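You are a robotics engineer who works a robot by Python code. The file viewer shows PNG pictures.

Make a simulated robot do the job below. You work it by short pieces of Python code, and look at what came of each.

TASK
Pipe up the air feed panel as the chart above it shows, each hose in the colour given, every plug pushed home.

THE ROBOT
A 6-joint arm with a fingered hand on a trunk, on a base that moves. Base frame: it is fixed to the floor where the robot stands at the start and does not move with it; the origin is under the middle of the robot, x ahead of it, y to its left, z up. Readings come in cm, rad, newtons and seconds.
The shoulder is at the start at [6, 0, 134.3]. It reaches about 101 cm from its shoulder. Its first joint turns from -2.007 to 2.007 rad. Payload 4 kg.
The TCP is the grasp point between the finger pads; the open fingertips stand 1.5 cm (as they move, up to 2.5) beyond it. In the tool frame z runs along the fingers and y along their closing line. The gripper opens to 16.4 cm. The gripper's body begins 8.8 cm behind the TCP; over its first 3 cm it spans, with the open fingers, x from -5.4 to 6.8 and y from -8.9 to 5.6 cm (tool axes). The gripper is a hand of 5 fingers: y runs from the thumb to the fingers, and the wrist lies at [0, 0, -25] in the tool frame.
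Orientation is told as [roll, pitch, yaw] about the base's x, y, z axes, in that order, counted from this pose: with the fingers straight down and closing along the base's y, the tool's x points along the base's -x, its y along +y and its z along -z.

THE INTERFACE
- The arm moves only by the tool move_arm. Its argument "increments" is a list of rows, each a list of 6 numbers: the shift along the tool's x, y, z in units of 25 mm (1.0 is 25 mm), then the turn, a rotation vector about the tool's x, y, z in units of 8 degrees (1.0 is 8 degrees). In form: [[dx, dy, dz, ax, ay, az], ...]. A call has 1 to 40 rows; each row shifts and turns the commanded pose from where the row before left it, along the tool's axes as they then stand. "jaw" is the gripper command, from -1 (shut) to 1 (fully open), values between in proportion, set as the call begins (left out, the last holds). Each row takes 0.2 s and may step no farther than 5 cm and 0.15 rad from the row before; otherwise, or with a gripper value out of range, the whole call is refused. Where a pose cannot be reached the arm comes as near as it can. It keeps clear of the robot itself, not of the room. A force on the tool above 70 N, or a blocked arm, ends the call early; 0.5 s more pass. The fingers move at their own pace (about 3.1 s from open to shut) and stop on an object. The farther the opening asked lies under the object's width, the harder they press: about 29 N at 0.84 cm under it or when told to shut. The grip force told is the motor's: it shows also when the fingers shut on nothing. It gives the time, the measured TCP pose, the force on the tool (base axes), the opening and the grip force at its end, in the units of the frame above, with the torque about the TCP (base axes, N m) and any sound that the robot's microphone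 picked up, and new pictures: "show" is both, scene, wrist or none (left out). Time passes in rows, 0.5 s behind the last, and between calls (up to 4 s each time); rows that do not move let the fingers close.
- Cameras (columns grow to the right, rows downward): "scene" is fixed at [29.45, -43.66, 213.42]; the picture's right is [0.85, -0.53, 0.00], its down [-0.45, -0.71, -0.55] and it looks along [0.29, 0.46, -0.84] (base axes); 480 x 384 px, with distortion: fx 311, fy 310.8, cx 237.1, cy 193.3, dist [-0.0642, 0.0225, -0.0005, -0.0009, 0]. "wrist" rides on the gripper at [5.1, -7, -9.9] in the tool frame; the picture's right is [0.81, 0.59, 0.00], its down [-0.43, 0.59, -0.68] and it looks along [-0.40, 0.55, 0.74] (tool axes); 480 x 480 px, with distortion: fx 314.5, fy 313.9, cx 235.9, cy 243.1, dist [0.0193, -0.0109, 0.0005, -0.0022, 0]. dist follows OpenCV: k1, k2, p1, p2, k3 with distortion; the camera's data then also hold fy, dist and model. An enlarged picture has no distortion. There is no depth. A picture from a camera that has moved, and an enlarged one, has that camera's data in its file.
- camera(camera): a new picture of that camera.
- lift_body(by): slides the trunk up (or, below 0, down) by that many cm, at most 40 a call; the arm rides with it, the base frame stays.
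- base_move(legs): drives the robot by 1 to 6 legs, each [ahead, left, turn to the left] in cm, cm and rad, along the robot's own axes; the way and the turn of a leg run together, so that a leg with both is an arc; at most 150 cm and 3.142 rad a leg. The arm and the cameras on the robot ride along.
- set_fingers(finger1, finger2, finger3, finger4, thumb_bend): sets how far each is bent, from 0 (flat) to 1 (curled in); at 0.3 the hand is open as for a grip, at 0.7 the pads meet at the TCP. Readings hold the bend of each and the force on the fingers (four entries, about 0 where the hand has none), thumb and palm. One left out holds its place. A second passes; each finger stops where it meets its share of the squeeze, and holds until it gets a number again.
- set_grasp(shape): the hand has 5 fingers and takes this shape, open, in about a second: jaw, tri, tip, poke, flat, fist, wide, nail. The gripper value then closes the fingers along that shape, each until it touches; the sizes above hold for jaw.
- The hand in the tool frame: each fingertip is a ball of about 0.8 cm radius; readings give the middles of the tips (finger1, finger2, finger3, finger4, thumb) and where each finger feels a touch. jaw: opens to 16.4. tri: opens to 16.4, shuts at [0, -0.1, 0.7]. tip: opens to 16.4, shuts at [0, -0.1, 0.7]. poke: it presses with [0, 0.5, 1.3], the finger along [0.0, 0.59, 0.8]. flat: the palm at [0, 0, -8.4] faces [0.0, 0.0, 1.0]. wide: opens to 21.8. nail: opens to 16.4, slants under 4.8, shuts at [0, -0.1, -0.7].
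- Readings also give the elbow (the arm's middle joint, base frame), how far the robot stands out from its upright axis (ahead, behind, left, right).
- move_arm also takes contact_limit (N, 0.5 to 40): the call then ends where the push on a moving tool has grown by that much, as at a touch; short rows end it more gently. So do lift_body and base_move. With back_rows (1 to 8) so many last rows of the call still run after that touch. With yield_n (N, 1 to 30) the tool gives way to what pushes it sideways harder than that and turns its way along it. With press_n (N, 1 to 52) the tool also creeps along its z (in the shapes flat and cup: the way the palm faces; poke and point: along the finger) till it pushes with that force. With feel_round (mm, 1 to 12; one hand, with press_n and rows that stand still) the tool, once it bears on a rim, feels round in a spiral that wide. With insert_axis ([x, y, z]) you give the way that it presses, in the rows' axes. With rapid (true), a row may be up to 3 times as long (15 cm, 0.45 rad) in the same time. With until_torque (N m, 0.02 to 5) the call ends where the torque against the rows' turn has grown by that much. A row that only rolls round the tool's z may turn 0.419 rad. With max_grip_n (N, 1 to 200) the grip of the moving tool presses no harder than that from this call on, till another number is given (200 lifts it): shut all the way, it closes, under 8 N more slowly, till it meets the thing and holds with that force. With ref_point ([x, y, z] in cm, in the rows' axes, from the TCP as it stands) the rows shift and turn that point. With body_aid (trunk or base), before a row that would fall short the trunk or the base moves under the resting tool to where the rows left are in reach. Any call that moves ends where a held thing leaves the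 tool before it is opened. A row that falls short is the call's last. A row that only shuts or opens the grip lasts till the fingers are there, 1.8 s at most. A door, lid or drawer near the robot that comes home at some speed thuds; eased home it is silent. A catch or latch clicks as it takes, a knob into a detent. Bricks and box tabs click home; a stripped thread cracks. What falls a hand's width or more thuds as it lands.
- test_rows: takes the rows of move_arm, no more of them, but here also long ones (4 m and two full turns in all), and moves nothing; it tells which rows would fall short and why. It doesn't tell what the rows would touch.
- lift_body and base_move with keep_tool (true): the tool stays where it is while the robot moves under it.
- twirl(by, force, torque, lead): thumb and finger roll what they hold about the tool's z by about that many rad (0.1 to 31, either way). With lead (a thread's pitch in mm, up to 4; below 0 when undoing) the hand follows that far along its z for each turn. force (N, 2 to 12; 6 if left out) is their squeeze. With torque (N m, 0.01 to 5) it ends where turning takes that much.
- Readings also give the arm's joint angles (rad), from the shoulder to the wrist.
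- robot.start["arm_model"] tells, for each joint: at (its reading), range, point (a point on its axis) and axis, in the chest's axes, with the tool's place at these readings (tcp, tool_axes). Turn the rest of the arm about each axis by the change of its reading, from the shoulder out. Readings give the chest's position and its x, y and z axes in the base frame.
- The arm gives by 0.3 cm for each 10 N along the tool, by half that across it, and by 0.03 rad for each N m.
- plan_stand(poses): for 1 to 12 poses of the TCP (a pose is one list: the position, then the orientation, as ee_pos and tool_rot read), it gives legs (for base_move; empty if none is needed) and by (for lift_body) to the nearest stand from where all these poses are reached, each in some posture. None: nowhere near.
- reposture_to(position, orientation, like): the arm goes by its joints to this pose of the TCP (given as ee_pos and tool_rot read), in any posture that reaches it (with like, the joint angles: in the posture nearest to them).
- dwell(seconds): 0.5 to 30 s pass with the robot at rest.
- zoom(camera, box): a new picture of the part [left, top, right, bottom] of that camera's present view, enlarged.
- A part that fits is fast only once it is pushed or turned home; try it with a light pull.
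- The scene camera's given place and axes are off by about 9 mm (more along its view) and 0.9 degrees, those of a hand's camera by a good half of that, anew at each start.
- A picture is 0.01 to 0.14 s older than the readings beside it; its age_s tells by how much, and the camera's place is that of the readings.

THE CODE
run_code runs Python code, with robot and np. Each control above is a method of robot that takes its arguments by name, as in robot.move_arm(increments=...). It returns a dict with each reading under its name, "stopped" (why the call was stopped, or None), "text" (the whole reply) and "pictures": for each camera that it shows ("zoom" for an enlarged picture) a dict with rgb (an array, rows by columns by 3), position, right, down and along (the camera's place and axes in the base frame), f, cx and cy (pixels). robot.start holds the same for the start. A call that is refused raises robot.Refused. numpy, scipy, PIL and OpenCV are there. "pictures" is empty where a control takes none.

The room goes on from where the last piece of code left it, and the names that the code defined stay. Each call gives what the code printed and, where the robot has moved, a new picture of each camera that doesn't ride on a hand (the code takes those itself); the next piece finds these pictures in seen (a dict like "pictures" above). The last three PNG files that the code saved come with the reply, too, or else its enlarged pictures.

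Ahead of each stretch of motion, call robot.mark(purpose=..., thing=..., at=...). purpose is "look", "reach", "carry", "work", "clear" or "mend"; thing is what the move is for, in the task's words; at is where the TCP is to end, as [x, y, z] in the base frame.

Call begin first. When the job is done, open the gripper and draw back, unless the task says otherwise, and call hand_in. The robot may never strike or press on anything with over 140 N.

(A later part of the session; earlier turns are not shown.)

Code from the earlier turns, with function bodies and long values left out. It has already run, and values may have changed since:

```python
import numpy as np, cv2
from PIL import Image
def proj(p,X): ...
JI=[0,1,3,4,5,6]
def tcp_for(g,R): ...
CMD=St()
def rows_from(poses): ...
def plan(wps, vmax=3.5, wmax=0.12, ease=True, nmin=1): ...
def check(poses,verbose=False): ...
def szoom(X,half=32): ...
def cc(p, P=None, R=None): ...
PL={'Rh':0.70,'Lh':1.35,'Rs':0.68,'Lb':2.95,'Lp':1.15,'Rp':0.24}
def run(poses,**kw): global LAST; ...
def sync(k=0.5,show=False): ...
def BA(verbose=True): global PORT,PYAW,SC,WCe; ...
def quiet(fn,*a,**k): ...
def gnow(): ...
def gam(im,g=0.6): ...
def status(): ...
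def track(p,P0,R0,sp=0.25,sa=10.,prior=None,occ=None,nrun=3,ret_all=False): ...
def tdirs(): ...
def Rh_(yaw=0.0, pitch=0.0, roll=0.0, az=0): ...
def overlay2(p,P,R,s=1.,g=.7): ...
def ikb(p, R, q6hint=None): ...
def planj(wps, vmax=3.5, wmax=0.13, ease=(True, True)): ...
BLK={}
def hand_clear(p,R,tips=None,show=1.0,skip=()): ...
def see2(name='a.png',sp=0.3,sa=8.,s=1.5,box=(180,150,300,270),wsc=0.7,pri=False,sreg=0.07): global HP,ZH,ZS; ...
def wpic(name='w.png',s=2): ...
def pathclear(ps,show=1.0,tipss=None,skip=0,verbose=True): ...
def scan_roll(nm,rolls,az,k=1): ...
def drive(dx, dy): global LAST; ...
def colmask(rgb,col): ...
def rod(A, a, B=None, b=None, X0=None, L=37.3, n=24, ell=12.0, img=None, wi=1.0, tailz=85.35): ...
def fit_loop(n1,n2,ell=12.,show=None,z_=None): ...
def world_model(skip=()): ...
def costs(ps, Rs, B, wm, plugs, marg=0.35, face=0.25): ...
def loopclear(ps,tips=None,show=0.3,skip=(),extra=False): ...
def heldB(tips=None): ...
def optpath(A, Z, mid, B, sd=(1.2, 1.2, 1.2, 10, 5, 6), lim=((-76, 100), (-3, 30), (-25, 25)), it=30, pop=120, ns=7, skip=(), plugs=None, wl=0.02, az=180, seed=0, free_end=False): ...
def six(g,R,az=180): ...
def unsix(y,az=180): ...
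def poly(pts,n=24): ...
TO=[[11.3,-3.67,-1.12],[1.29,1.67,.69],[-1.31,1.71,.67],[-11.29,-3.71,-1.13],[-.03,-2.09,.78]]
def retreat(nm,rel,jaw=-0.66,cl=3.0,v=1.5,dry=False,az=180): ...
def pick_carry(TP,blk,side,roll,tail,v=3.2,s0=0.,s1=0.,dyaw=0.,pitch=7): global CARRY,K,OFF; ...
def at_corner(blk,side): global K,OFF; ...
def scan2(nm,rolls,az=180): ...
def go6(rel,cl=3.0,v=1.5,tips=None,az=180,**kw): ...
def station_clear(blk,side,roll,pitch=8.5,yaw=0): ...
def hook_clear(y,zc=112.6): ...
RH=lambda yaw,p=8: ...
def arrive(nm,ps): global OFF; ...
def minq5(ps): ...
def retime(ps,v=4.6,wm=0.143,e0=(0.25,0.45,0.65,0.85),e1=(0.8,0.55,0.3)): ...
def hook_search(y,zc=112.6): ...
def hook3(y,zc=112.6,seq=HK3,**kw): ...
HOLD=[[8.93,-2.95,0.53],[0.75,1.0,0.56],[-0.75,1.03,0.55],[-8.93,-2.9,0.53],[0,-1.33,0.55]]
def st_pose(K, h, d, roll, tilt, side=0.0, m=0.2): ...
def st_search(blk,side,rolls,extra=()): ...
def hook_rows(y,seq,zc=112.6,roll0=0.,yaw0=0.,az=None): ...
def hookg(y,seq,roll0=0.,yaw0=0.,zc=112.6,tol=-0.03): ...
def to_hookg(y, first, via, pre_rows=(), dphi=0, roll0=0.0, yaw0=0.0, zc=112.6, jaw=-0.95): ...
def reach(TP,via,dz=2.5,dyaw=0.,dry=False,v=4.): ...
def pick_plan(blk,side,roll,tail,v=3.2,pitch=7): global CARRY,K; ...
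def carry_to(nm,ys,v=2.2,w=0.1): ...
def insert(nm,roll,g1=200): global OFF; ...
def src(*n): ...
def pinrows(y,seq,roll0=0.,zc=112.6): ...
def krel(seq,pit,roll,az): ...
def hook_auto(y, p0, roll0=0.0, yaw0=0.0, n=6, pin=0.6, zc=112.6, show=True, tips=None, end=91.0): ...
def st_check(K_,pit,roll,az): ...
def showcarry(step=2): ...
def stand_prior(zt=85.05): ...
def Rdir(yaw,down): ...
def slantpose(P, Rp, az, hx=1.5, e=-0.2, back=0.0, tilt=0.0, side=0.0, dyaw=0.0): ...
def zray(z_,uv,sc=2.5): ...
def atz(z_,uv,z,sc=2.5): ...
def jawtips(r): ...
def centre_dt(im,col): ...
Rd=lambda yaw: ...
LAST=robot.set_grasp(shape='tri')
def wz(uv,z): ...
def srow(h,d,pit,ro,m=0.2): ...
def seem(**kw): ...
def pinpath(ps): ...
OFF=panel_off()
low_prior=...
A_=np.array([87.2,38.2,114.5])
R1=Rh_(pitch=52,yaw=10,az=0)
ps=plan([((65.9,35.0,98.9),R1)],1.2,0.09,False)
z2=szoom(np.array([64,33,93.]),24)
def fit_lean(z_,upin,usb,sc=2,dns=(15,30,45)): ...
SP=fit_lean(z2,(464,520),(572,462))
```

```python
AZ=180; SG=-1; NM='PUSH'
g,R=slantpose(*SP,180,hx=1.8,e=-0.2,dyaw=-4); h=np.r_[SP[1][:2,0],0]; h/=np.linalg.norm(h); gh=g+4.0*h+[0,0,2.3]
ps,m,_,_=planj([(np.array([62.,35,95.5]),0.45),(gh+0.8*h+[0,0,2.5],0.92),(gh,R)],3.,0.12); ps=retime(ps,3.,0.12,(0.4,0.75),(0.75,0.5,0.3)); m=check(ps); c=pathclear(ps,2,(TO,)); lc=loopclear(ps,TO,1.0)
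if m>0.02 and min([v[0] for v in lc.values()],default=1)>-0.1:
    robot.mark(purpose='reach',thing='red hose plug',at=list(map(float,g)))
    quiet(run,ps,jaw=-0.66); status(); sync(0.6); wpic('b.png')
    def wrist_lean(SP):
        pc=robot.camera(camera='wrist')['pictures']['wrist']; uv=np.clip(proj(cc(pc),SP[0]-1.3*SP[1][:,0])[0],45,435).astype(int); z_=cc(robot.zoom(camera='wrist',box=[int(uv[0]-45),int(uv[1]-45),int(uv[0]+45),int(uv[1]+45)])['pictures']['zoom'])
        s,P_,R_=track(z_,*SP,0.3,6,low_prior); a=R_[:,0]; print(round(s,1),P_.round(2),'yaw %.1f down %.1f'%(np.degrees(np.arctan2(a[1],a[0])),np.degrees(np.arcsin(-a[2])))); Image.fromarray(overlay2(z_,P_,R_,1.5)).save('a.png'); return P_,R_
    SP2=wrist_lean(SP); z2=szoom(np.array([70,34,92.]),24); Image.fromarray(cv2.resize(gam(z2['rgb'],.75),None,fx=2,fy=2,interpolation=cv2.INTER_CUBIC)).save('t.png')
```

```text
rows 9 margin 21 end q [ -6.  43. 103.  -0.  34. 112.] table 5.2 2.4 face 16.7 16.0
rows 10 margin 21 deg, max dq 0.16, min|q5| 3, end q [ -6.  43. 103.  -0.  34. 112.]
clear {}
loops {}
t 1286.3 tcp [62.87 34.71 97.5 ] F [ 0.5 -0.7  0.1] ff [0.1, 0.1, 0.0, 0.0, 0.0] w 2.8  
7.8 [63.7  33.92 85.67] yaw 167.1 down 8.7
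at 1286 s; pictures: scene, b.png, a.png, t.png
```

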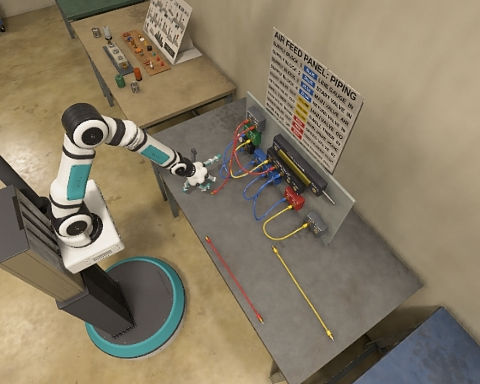

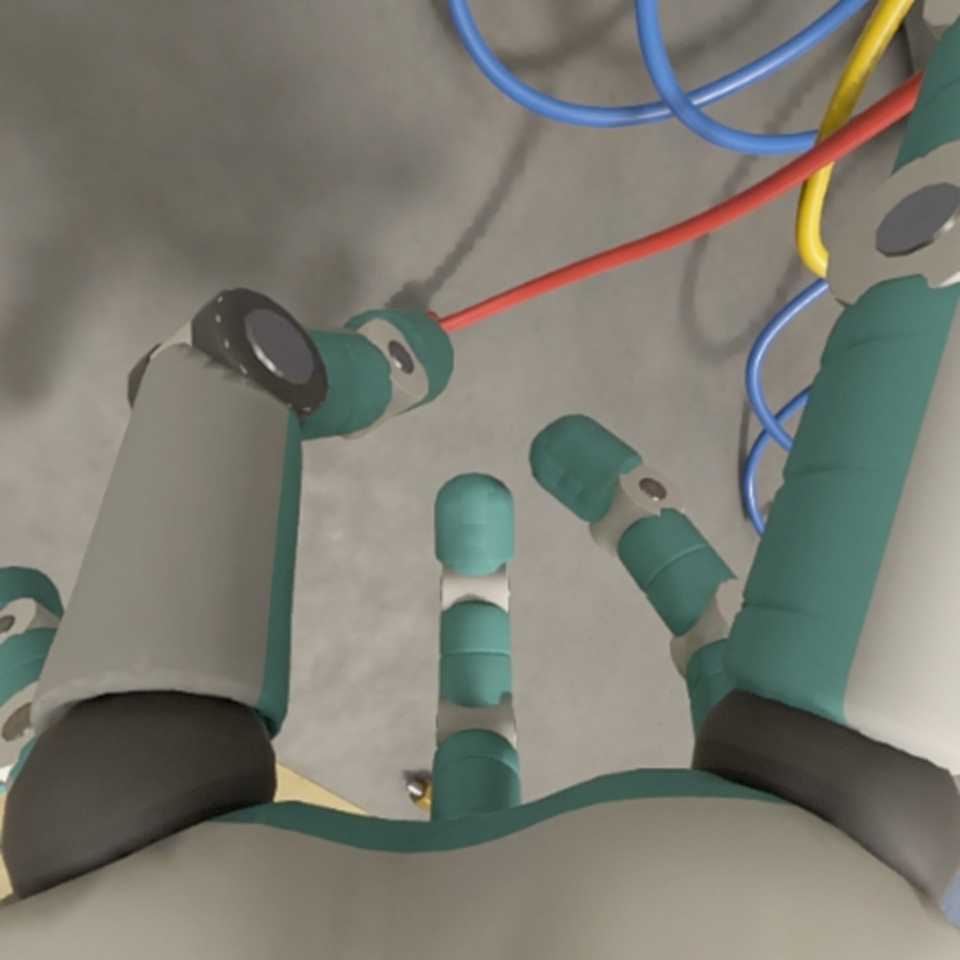

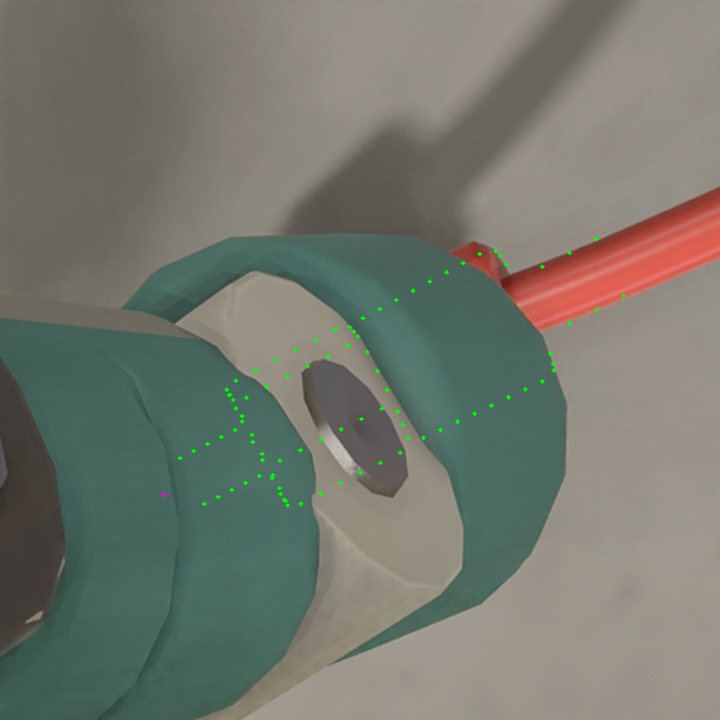

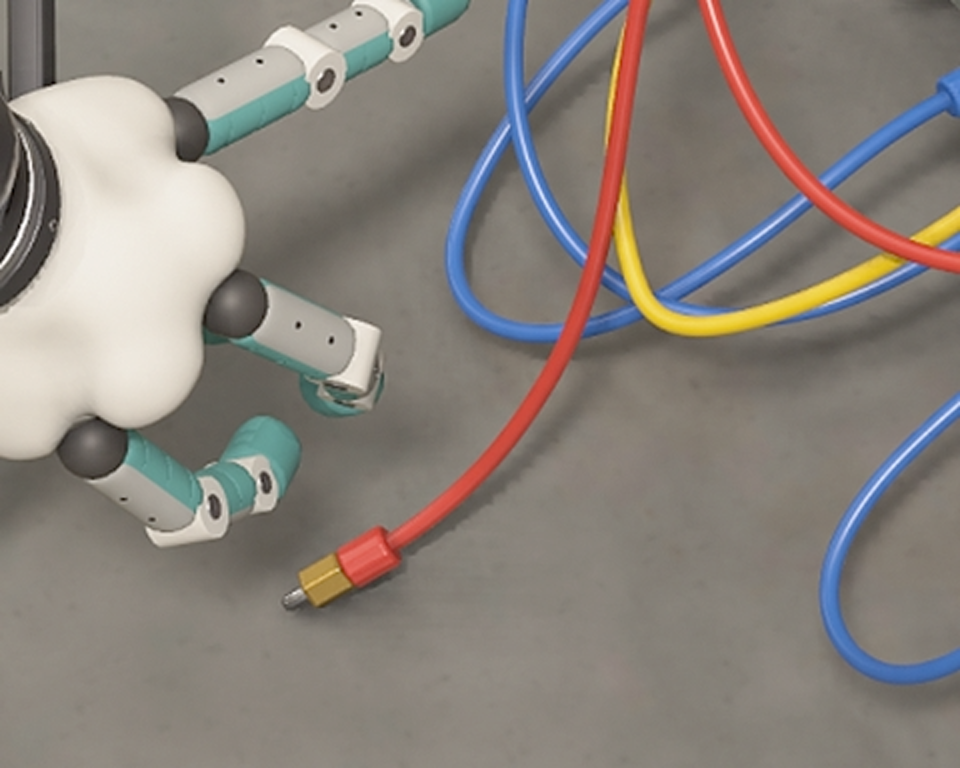

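```python
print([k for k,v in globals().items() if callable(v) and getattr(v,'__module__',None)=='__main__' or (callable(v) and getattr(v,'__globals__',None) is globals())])
r=robot.dwell(seconds=0.5) if False else None
print(LAST['text'])
print(CMD.p,CMD.R, SP)
```

```text
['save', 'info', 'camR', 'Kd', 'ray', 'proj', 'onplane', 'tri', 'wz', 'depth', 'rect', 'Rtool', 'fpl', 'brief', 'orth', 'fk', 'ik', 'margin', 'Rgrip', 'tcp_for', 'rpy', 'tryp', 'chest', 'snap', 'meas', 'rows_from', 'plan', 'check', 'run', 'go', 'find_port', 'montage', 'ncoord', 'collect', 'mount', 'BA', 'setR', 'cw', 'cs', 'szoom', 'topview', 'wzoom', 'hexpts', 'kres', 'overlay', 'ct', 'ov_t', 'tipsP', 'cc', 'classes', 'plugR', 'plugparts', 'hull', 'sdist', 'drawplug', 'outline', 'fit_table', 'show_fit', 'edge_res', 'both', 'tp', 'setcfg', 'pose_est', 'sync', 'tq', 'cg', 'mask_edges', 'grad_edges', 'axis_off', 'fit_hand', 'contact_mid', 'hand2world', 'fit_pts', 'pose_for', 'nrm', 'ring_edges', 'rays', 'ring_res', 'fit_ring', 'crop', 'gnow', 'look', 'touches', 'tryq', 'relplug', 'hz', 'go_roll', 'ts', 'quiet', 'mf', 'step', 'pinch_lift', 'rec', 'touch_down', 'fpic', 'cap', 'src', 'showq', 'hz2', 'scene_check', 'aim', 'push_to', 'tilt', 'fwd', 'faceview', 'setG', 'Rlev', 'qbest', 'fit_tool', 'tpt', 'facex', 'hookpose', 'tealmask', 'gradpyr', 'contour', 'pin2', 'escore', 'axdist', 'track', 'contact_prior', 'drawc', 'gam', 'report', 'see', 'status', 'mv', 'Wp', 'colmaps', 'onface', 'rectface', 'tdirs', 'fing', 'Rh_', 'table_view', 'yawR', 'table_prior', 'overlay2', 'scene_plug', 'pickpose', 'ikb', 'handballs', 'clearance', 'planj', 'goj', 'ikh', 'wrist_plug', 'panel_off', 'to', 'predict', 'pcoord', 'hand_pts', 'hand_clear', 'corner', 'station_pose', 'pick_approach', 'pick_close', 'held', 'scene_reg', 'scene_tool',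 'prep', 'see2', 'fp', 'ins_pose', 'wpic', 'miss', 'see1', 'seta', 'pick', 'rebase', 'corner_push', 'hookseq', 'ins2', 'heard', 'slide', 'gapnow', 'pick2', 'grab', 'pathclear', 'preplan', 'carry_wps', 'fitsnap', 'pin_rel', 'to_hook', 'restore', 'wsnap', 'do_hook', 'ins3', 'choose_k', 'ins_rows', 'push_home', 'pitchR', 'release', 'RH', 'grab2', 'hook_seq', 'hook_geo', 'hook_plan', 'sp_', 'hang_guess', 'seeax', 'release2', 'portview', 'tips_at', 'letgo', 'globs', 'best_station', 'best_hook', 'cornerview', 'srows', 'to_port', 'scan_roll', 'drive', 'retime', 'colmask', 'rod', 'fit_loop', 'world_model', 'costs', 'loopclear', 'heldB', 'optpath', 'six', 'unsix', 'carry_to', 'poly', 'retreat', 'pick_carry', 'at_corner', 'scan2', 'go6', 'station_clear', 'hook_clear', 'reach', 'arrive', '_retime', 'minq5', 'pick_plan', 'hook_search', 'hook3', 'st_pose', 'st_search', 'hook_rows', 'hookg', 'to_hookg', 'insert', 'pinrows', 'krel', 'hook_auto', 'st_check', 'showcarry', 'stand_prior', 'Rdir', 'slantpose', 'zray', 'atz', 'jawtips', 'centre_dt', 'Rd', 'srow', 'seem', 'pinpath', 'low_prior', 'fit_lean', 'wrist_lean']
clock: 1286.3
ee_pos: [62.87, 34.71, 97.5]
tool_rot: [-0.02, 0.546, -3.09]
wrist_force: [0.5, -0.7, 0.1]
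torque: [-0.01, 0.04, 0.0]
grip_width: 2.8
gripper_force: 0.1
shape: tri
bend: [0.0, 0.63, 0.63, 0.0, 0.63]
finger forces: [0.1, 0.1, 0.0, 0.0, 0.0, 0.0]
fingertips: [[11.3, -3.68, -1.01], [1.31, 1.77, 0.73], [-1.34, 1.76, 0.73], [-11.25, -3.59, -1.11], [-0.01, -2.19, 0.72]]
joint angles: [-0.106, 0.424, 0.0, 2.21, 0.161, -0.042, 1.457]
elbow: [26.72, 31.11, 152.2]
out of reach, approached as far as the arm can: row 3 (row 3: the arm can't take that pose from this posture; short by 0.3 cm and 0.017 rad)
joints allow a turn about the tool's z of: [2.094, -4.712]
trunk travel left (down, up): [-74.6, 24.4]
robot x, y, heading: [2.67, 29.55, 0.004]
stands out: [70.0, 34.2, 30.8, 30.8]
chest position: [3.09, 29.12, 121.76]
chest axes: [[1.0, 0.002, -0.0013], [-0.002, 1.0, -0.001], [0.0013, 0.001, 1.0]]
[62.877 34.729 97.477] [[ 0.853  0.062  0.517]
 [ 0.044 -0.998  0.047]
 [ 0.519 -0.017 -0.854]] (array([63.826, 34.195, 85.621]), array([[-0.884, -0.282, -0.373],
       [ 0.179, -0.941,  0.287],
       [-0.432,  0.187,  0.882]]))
at 1286 s; pictures: none, as the robot has not moved
```

```python
a=robot.camera(camera='scene')['pictures']['scene']; Image.fromarray(a['rgb']).resize((960,768),Image.LANCZOS).save('a.png')
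b=robot.camera(camera='wrist')['pictures']['wrist']; Image.fromarray(b['rgb']).resize((800,800),Image.LANCZOS).save('b.png')
```

```text
at 1286 s; pictures: a.png, b.png
```

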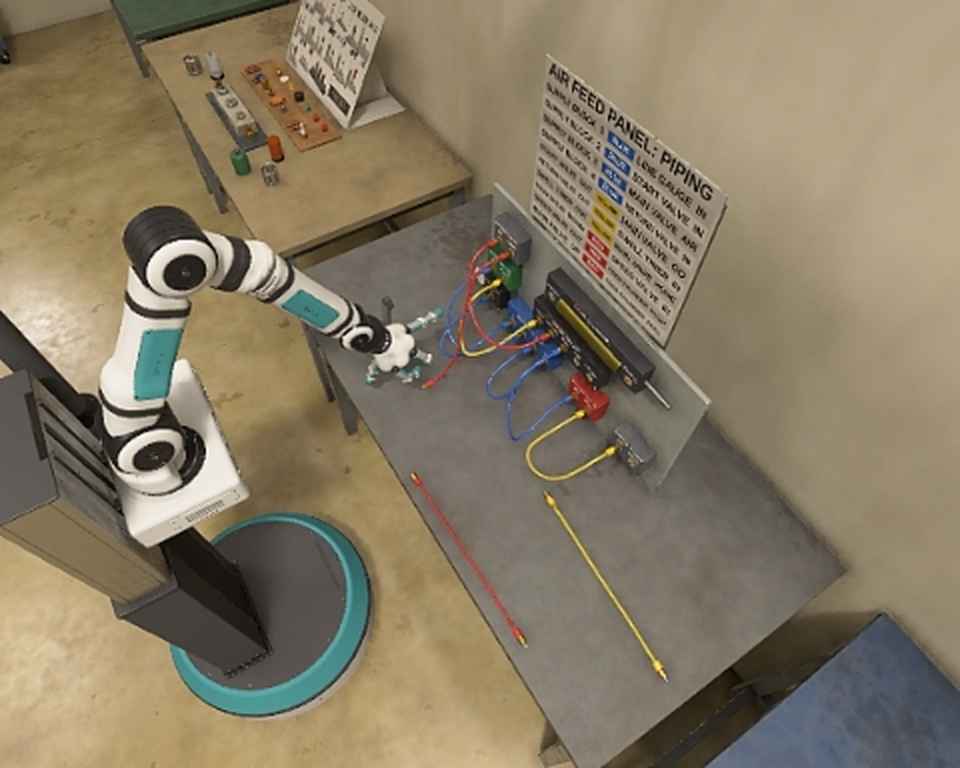

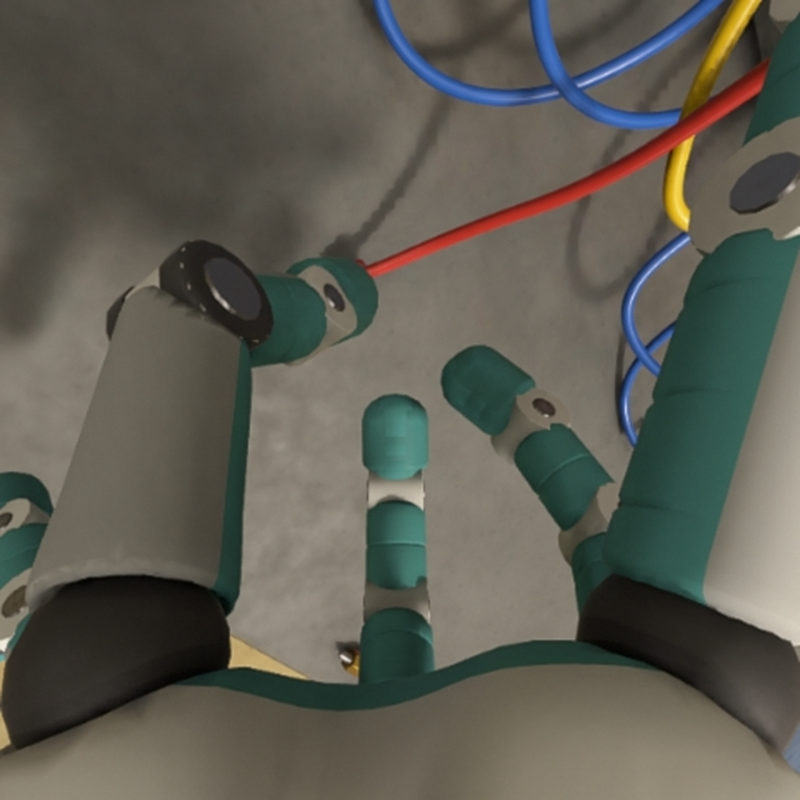

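```python
sync(0.7,True)
g,R=slantpose(*SP,180,hx=1.8,e=-0.2,dyaw=-4); a=SP[1][:,0]; h=np.r_[a[:2],0]; h/=np.linalg.norm(h); gh=g+4*h+[0,0,2.3]
print(g,gh,gnow())
q0=np.array(LAST['joint angles'])
ps,m,c1,c2=planj([(gh,R)],2.5,0.1,q0=q0)
check(ps,True); loopclear(ps,TO); print(m,c1.min(),c2.min())
print(robot.test_rows(increments=rows_from(ps))['text'])
print(SP[1][:,0], np.degrees(np.arctan2(a[1],a[0])))
```

```text
est-cmd [-0.007 -0.019  0.023] [ 0.016  0.044 -0.054] [ 0.055 -0.211  0.123]
[65.502 33.856 86.118] [61.581 34.648 88.418] [63.189 34.966 96.94 ]
rows 9 margin 21 end q [ -6.  43. 103.  -0.  34. 112.] table 3.6 2.4 face 15.9 16.0
[62.813 34.718 97.056] [ -6.  25. 126.   9.  -1.  85.]
[62.67  34.684 96.181] [ -6.  26. 124.   8.   3.  88.]
[62.481 34.64  95.014] [ -6.  29. 121.   6.   8.  92.]
[62.292 34.598 93.845] [ -5.  31. 118.   5.  13.  96.]
[62.105 34.559 92.675] [ -5.  33. 114.   4.  19.  99.]
[61.918 34.522 91.503] [ -6.  36. 111.   3.  24. 103.]
[61.732 34.489 90.33 ] [ -6.  39. 107.   1.  29. 107.]
[61.593 34.465 89.45 ] [ -6.  41. 104.   0.  33. 110.]
[61.528 34.455 89.038] [ -6.  43. 103.  -0.  34. 112.]
rows 9 margin 21 deg, max dq 0.09, min|q5| 1, end q [ -6.  43. 103.  -0.  34. 112.]
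loops {}
0.3708784638840248 2.4382773776469264 15.91446261621463
every row is in reach
fingertips at the last pose, as now bent (base frame): [[73.3, 35.1, 90.0], [62.3, 32.5, 88.3], [59.8, 33.2, 88.3], [51.6, 41.0, 90.1], [62.1, 36.7, 88.3]]
[-0.884  0.179 -0.432] 168.5830109256783
at 1286 s; pictures: scene
```

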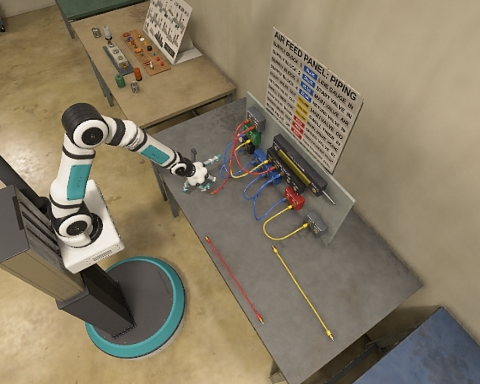

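```python
robot.mark(purpose='reach',thing='red hose tail plug',at=list(map(float,g)))
quiet(run,ps); status(); print(LAST['stopped'],np.degrees(LAST['joint angles']).round(0)); sync(0.5)
SP2=wrist_lean(SP); wpic('b.png')
```

```text
t 1288.6 tcp [61.53 34.46 89.04] F [-0.1 -0.3  0.3] ff [0.1, 0.0, 0.1, 0.0, 0.0] w 2.8  
None [ -6.  42.   0. 103.   0.  34. 111.]
45.8 [63.79 34.33 85.71] yaw 171.1 down 30.7
at 1289 s; pictures: scene, a.png, b.png
```

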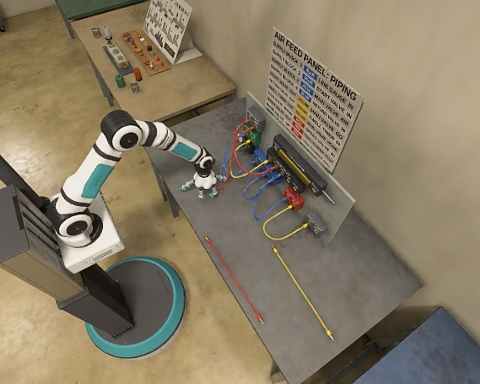

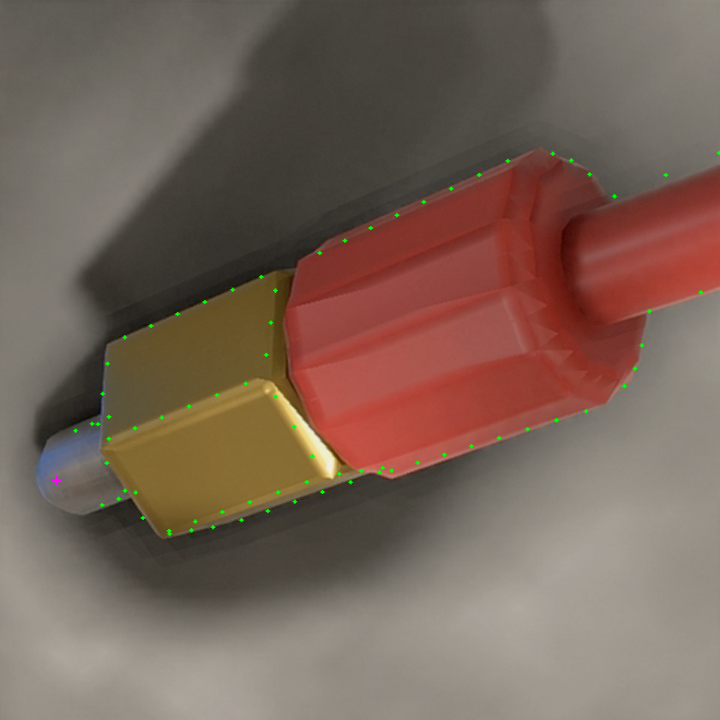

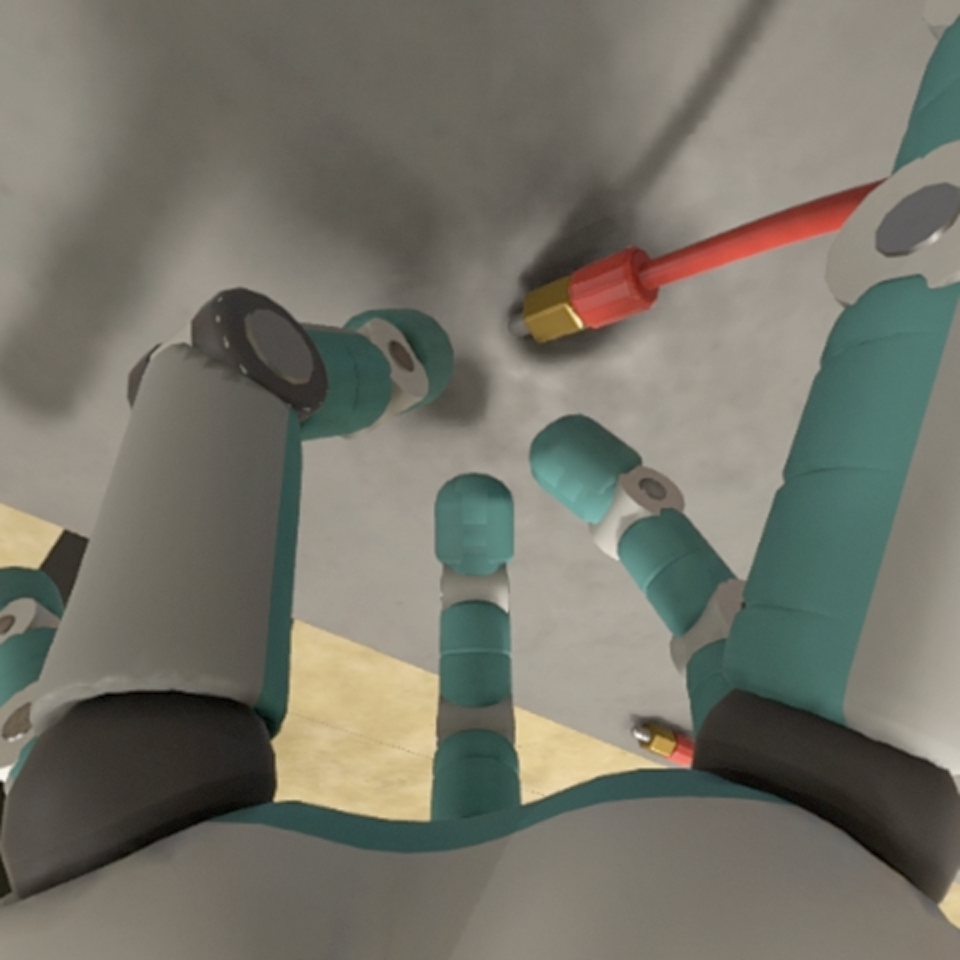

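```python
SP=SP2; g,R=slantpose(*SP,180,hx=1.8,e=-0.2,dyaw=-6); a=SP[1][:,0]; h=np.r_[a[:2],0]; h/=np.linalg.norm(h)
ps=plan([(g+1.6*h+[0,0,0.35],R),(g,R)],1.2,0.08,True); m=check(ps); loopclear(ps,TO); print(g,hand_clear(ps[-1][0]-OFF,R,TO,1.0))
quiet(run,ps,contact_limit=3.0); status(); print(LAST['stopped']); sync(0.5)
HP=(CMD.R.T@(SP[0]-CMD.p),CMD.R.T@SP[1]); see2(); wpic('b.png')
```

```text
rows 6 margin 44 deg, max dq 0.04, min|q5| 34, end q [ -5.  49.  94.  -0.  37. 110.]
loops {'f1-S1': (-0.7, 'row 5', 'f10', '12cm'), 'f1-S2': (0.16, 'row 5', 'f11', '14cm')}
[65.416 34.08  86.359] {'th-TABLE': 0.06, 'f2-TABLE': 0.15, 'f3-TABLE': 0.17}
t 1290.9 tcp [65.36 33.89 86.98] F [ 0.5 -0.8 -0.2] ff [0.0, 0.0, 0.0, 0.1, 0.0] w 2.8  
None
scores [67.6, 67.6] sreg [-0.02  0.07] P [-1.42 -0.16  1.34] a [-0.873  0.05   0.485] phi 29.1 e -0.14 hexahead 1.53 | f2(n0.79 d2.21 F0.0) f3(n-0.50 d2.00 F0.0) th(n0.14 d1.96 F0.0)
at 1291 s; pictures: scene, a.png, b.png
```

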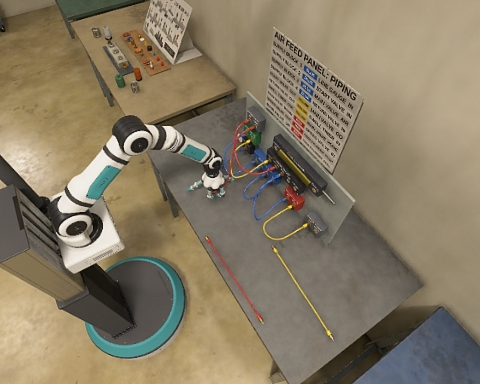

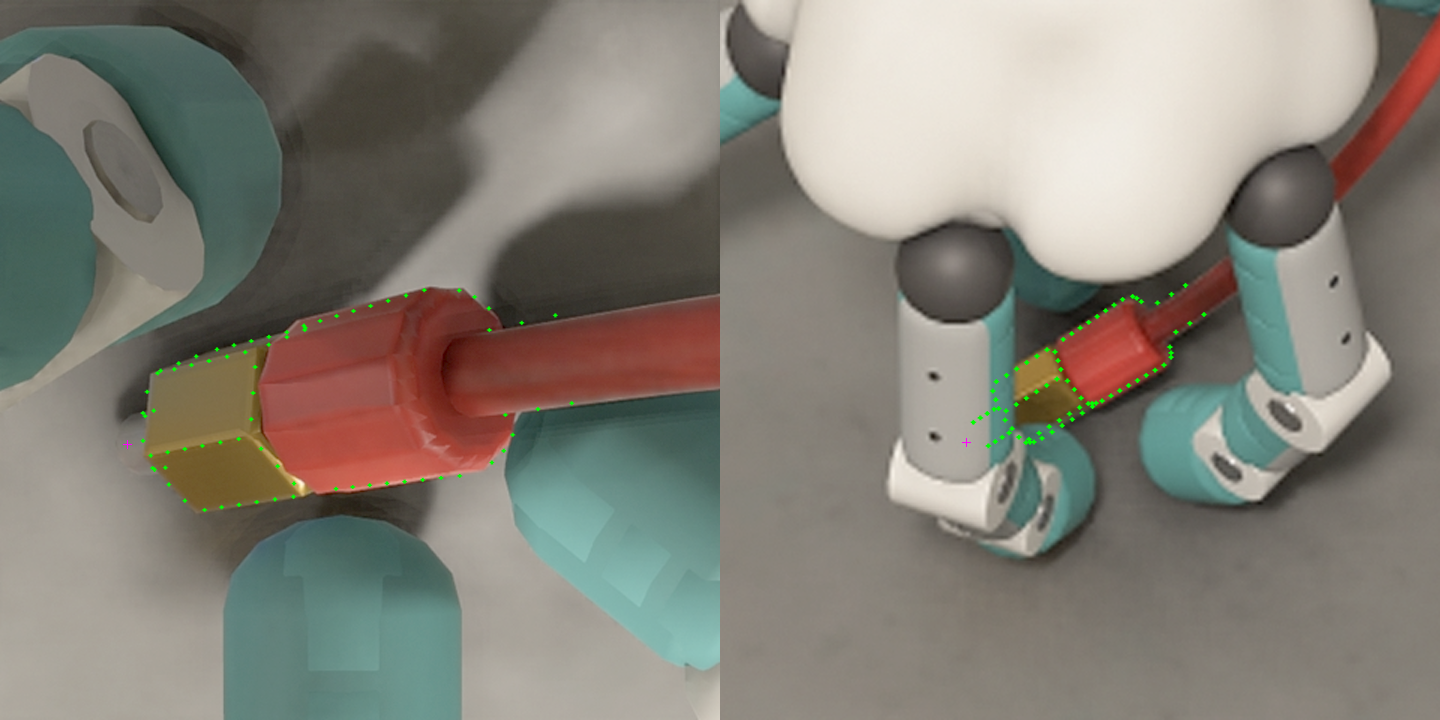

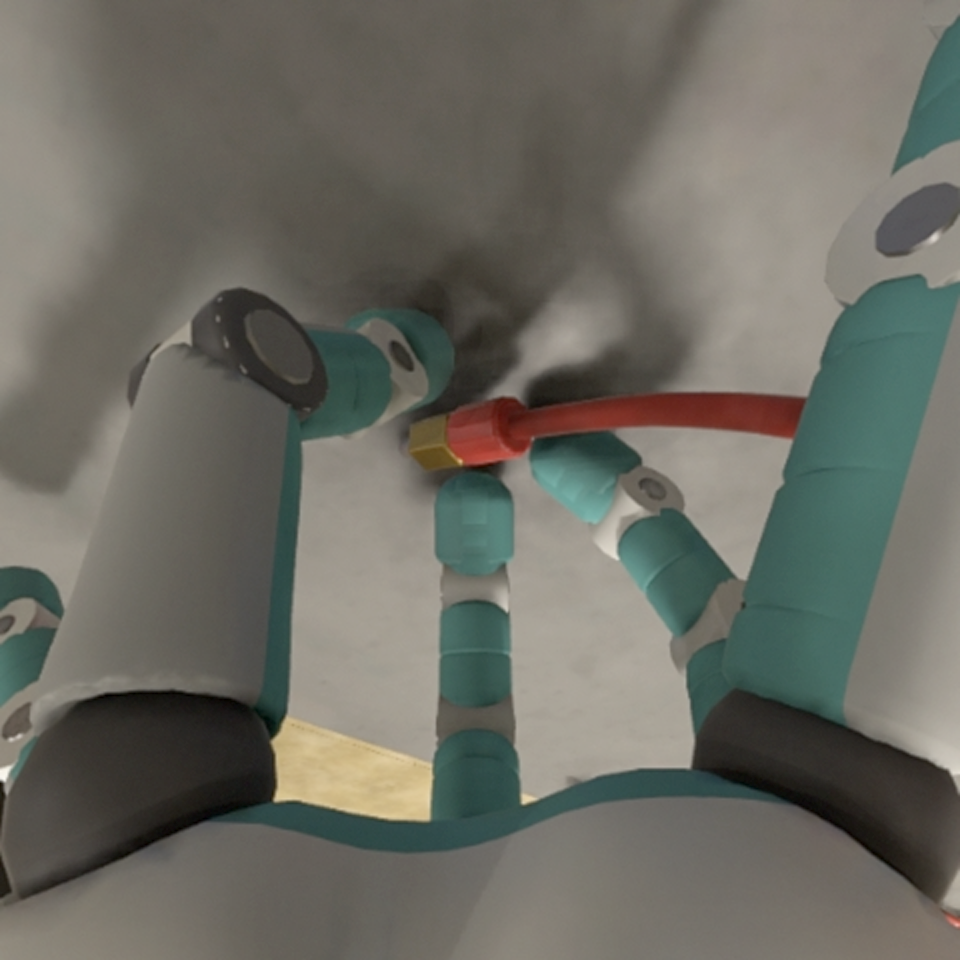

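```python
d=np.array([0.2,-0.03,-0.03]); p=CMD.p+CMD.R@d
quiet(run,[(p,CMD.R.copy())]*2,jaw=-0.95,max_grip_n=7); status()
if LAST['grip_width']>1.6 or max(LAST['finger forces'])<1: quiet(run,[(p,CMD.R.copy())]); status()
HP=(HP[0]-d,HP[1]); see2(); tdirs()
```

```text
t 1291.8 tcp [65.53 33.82 87.03] F [ 1.1 -0.5 -0.1] ff [0.1, 0.7, 0.8, 0.0, 1.2] w 1.55  
scores [53.0, 52.9] sreg [-0.02  0.04] P [-1.54 -0.19  1.32] a [-0.85   0.076  0.522] phi 31.5 e -0.21 hexahead 1.68 | f2(n0.72 d1.77 F0.7) f3(n-0.27 d1.50 F0.8) th(n0.20 d1.14 F1.2)
    f2 [0.92 1.25 0.66]>[-0.14 -0.79 -0.25] | f3 [-0.88  1.22  0.6 ]>[ 0.01 -0.66  0.09] | th [ 0.01 -1.44  0.61]>[-0.06  0.66  0.03]
at 1292 s; pictures: scene, a.png
```

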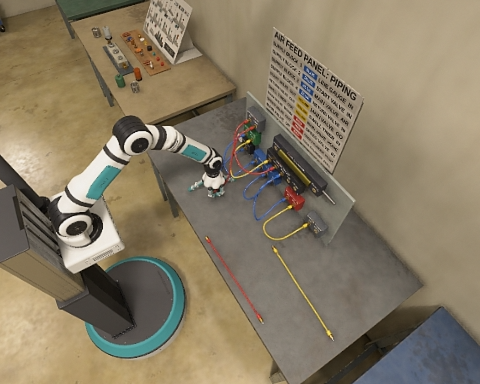

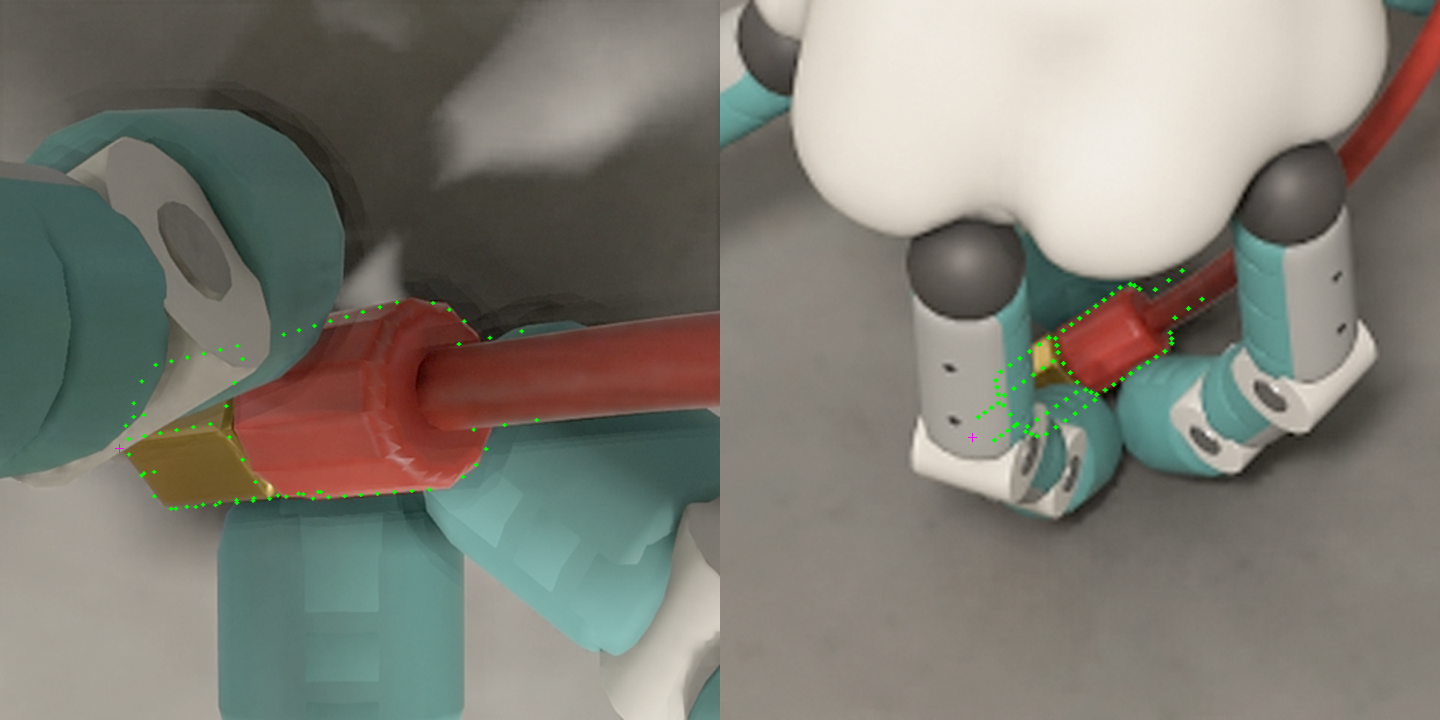

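```python
quiet(run,[(CMD.p.copy(),CMD.R.copy())]); status(); HP=(HP[0]+[0,0.2,0],HP[1]); see2(); tdirs()
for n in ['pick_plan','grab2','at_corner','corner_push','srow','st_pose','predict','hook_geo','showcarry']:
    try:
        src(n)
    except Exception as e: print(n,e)
```

```text
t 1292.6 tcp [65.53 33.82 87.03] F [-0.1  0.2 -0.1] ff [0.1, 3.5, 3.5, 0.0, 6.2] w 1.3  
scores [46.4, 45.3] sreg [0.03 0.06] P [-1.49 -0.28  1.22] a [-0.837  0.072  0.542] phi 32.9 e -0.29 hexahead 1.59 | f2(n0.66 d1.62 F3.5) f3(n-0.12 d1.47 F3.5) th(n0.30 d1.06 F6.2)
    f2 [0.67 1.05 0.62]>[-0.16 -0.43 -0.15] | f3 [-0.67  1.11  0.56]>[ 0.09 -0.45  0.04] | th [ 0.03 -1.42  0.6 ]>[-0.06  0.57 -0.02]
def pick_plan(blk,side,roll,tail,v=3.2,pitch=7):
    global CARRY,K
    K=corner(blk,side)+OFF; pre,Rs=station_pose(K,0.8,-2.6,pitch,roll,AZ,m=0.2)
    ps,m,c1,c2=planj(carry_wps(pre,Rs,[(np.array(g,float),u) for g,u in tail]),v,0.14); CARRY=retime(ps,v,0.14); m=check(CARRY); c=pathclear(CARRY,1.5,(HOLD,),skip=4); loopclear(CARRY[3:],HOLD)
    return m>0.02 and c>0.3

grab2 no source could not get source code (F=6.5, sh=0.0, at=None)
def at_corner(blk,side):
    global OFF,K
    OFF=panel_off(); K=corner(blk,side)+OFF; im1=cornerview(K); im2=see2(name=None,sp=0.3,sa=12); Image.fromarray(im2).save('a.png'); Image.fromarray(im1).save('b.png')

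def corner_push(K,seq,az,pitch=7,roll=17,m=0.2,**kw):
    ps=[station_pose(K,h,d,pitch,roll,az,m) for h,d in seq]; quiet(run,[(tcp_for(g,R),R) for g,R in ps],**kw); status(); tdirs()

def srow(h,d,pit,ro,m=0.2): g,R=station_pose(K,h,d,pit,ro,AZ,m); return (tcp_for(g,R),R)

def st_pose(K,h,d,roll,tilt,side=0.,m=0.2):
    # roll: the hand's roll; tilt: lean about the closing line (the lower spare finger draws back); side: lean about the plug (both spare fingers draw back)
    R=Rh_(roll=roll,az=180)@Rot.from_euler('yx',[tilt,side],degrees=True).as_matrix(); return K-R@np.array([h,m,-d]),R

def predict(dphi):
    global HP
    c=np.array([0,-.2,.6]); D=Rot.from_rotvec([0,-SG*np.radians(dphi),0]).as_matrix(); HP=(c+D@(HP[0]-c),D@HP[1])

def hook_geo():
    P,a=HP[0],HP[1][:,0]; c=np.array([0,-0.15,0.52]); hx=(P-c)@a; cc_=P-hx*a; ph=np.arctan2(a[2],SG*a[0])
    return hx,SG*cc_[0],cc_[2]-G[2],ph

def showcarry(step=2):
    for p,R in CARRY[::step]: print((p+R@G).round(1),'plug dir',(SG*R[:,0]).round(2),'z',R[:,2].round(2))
at 1293 s; pictures: scene, a.png
```

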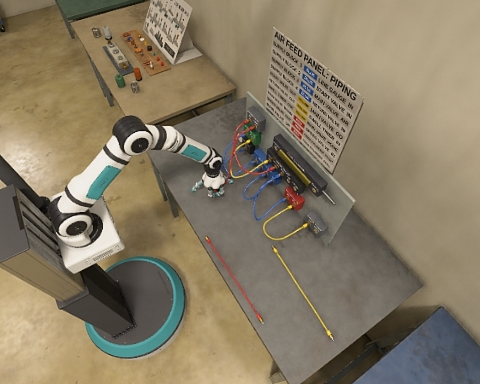

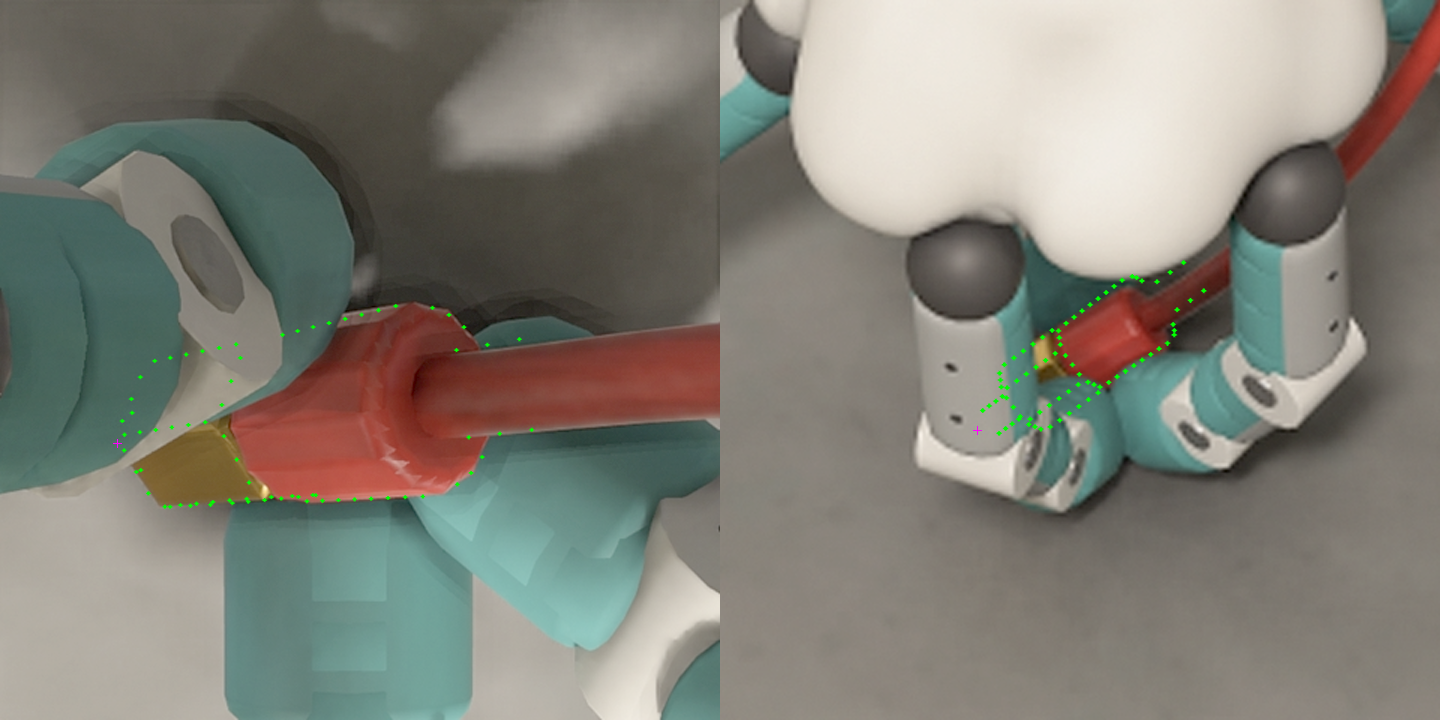

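```python
HOLD2=np.array(LAST['fingertips']); print(HOLD, PORT['SPEED_OUT'],PORT['PUSH'],BLK['CYL'],BLK['SPEED'],PL)
OFF=np.array([-0.05,0.12,0.12])
for y,p0,r0,y0 in [(24.8,2,10,-5),(24.6,4,20,-5),(24.6,4,30,-5),(24.6,5,40,-5),(24.6,4,-15,-5)]:
    print('---',y,p0,r0,y0); seq=hook_auto(y,p0,r0,y0,n=3,pin=0.55,tips=HOLD2)
```

```text
[[8.93, -2.95, 0.53], [0.75, 1.0, 0.56], [-0.75, 1.03, 0.55], [-8.93, -2.9, 0.53], [0, -1.33, 0.55]] [ 90.186  38.199 114.504] [ 90.369  23.018 114.504] (0.0, -4.5, 25.4, 112.6, 119.5) (0.0, 35.6, 45.3, 112.6, 119.5) {'Rh': 0.68, 'Lh': 1.35, 'Rs': 0.675, 'Lb': 2.97, 'Lp': 1.0, 'Rp': 0.245}
--- 24.8 2 10 -5
(np.float64(-2.52), np.float64(-0.7), np.float64(2.0), 0, 0) {'f2-MAIN': 0.04, 'th-MAIN': 0.35}
(np.float64(-2.3), np.float64(-0.5), np.float64(2.0), 0, 0) {'f2-MAIN': 0.09, 'f4-CYL': 0.36, 'th-MAIN': 0.4}
(np.float64(-1.78), np.float64(-1.06), np.float64(1.4), 0, 0) {}
(np.float64(-1.1), np.float64(-1.42), np.float64(0.9), 0, 0) {}
(np.float64(-0.34), np.float64(-1.61), np.float64(0.5), 0, 0) {'f1-plug GO': 0.45}
loops {'f1-GO': (-0.13, 'row 0', 'f12', '4cm')}
margin 26
--- 24.6 4 20 -5
(np.float64(-2.39), np.float64(-0.74), np.float64(4.0), 0, 0) {'f1-plug GO': 0.25, 'th-MAIN': 0.34, 'f2-MAIN': 0.35, 'f4-CYL': 0.47}
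(np.float64(-2.17), np.float64(-0.54), np.float64(4.0), 0, 0) {'f1-plug GO': -0.03, 'f3-CYL': 0.23, 'f4-CYL': 0.27, 'th-MAIN': 0.37, 'f2-MAIN': 0.46}
(np.float64(-1.67), np.float64(-1.07), np.float64(2.6), 0, 0) {'f1-plug GO': -0.08, 'f3-CYL': 0.35}
(np.float64(-1.05), np.float64(-1.42), np.float64(1.3), 0, 0) {'f1-plug GO': -0.43}
(np.float64(-0.34), np.float64(-1.61), np.float64(0.5), 0, 0) {'f1-plug GO': -0.74}
loops {'f1-GO': (-1.04, 'row 2', 'f12', '3cm')}
margin 26
--- 24.6 4 30 -5
(np.float64(-2.23), np.float64(-0.7), np.float64(4.0), 0, 0) {'f3-CYL': 0.19, 'f1-plug GO': 0.21, 'th-MAIN': 0.3}
(np.float64(-2.01), np.float64(-0.5), np.float64(4.0), 0, 0) {'f3-CYL': -0.08, 'f1-plug GO': 0.0, 'th-MAIN': 0.32, 'f4-CYL': 0.43}
(np.float64(-1.56), np.float64(-1.04), np.float64(2.6), 0, 0) {'f1-plug GO': -0.01, 'f3-CYL': 0.21}
(np.float64(-0.99), np.float64(-1.4), np.float64(1.3), 0, 0) {'f1-plug GO': -0.2}
(np.float64(-0.35), np.float64(-1.61), np.float64(0.5), 0, 0) {'f1-plug GO': -0.25}
loops {'f1-GO': (-0.32, 'row 1', 'f12', '3cm')}
margin 26
--- 24.6 5 40 -5
(np.float64(-2.0), np.float64(-0.68), np.float64(5.0), 0, 0) {'f4-BARREL2': -0.17, 'f3-CYL': 0.0, 'f4-BARREL3': 0.08, 'f4-BARREL': 0.26, 'th-MAIN': 0.33}
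(np.float64(-1.78), np.float64(-0.48), np.float64(5.0), 0, 0) {'f3-CYL': -0.26, 'f4-BARREL3': -0.03, 'f4-BARREL2': -0.01, 'th-MAIN': 0.37, 'f4-BARREL': 0.41}
(np.float64(-1.39), np.float64(-1.02), np.float64(3.2), 0, 0) {'f3-CYL': 0.14}
(np.float64(-0.9), np.float64(-1.39), np.float64(1.6), 0, 0) {}
(np.float64(-0.35), np.float64(-1.61), np.float64(0.5), 0, 0) {}
loops {'ca-DOWN': (-0.16, 'row 1', 'cam', '9cm')}
margin 26
--- 24.6 4 -15 -5
(np.float64(-2.44), np.float64(-0.85), np.float64(4.0), 0, 0) {'f1-plug DOWN': -0.29, 'f2-MAIN': 0.03, 'f4-CYL': 0.46}
(np.float64(-2.22), np.float64(-0.65), np.float64(4.0), 0, 0) {'f1-plug DOWN': -0.53, 'f2-MAIN': -0.08}
(np.float64(-1.71), np.float64(-1.15), np.float64(2.6), 0, 0) {'f1-plug DOWN': -0.42}
(np.float64(-1.07), np.float64(-1.46), np.float64(1.3), 0, 0) {'f1-plug DOWN': -0.35}
(np.float64(-0.34), np.float64(-1.61), np.float64(0.5), 0, 0) {'f1-plug DOWN': 0.04}
loops {'f1-DOWN': (-0.57, 'row 1', 'f11', '3cm')}
margin 26
at 1293 s; pictures: none, as the robot has not moved
```

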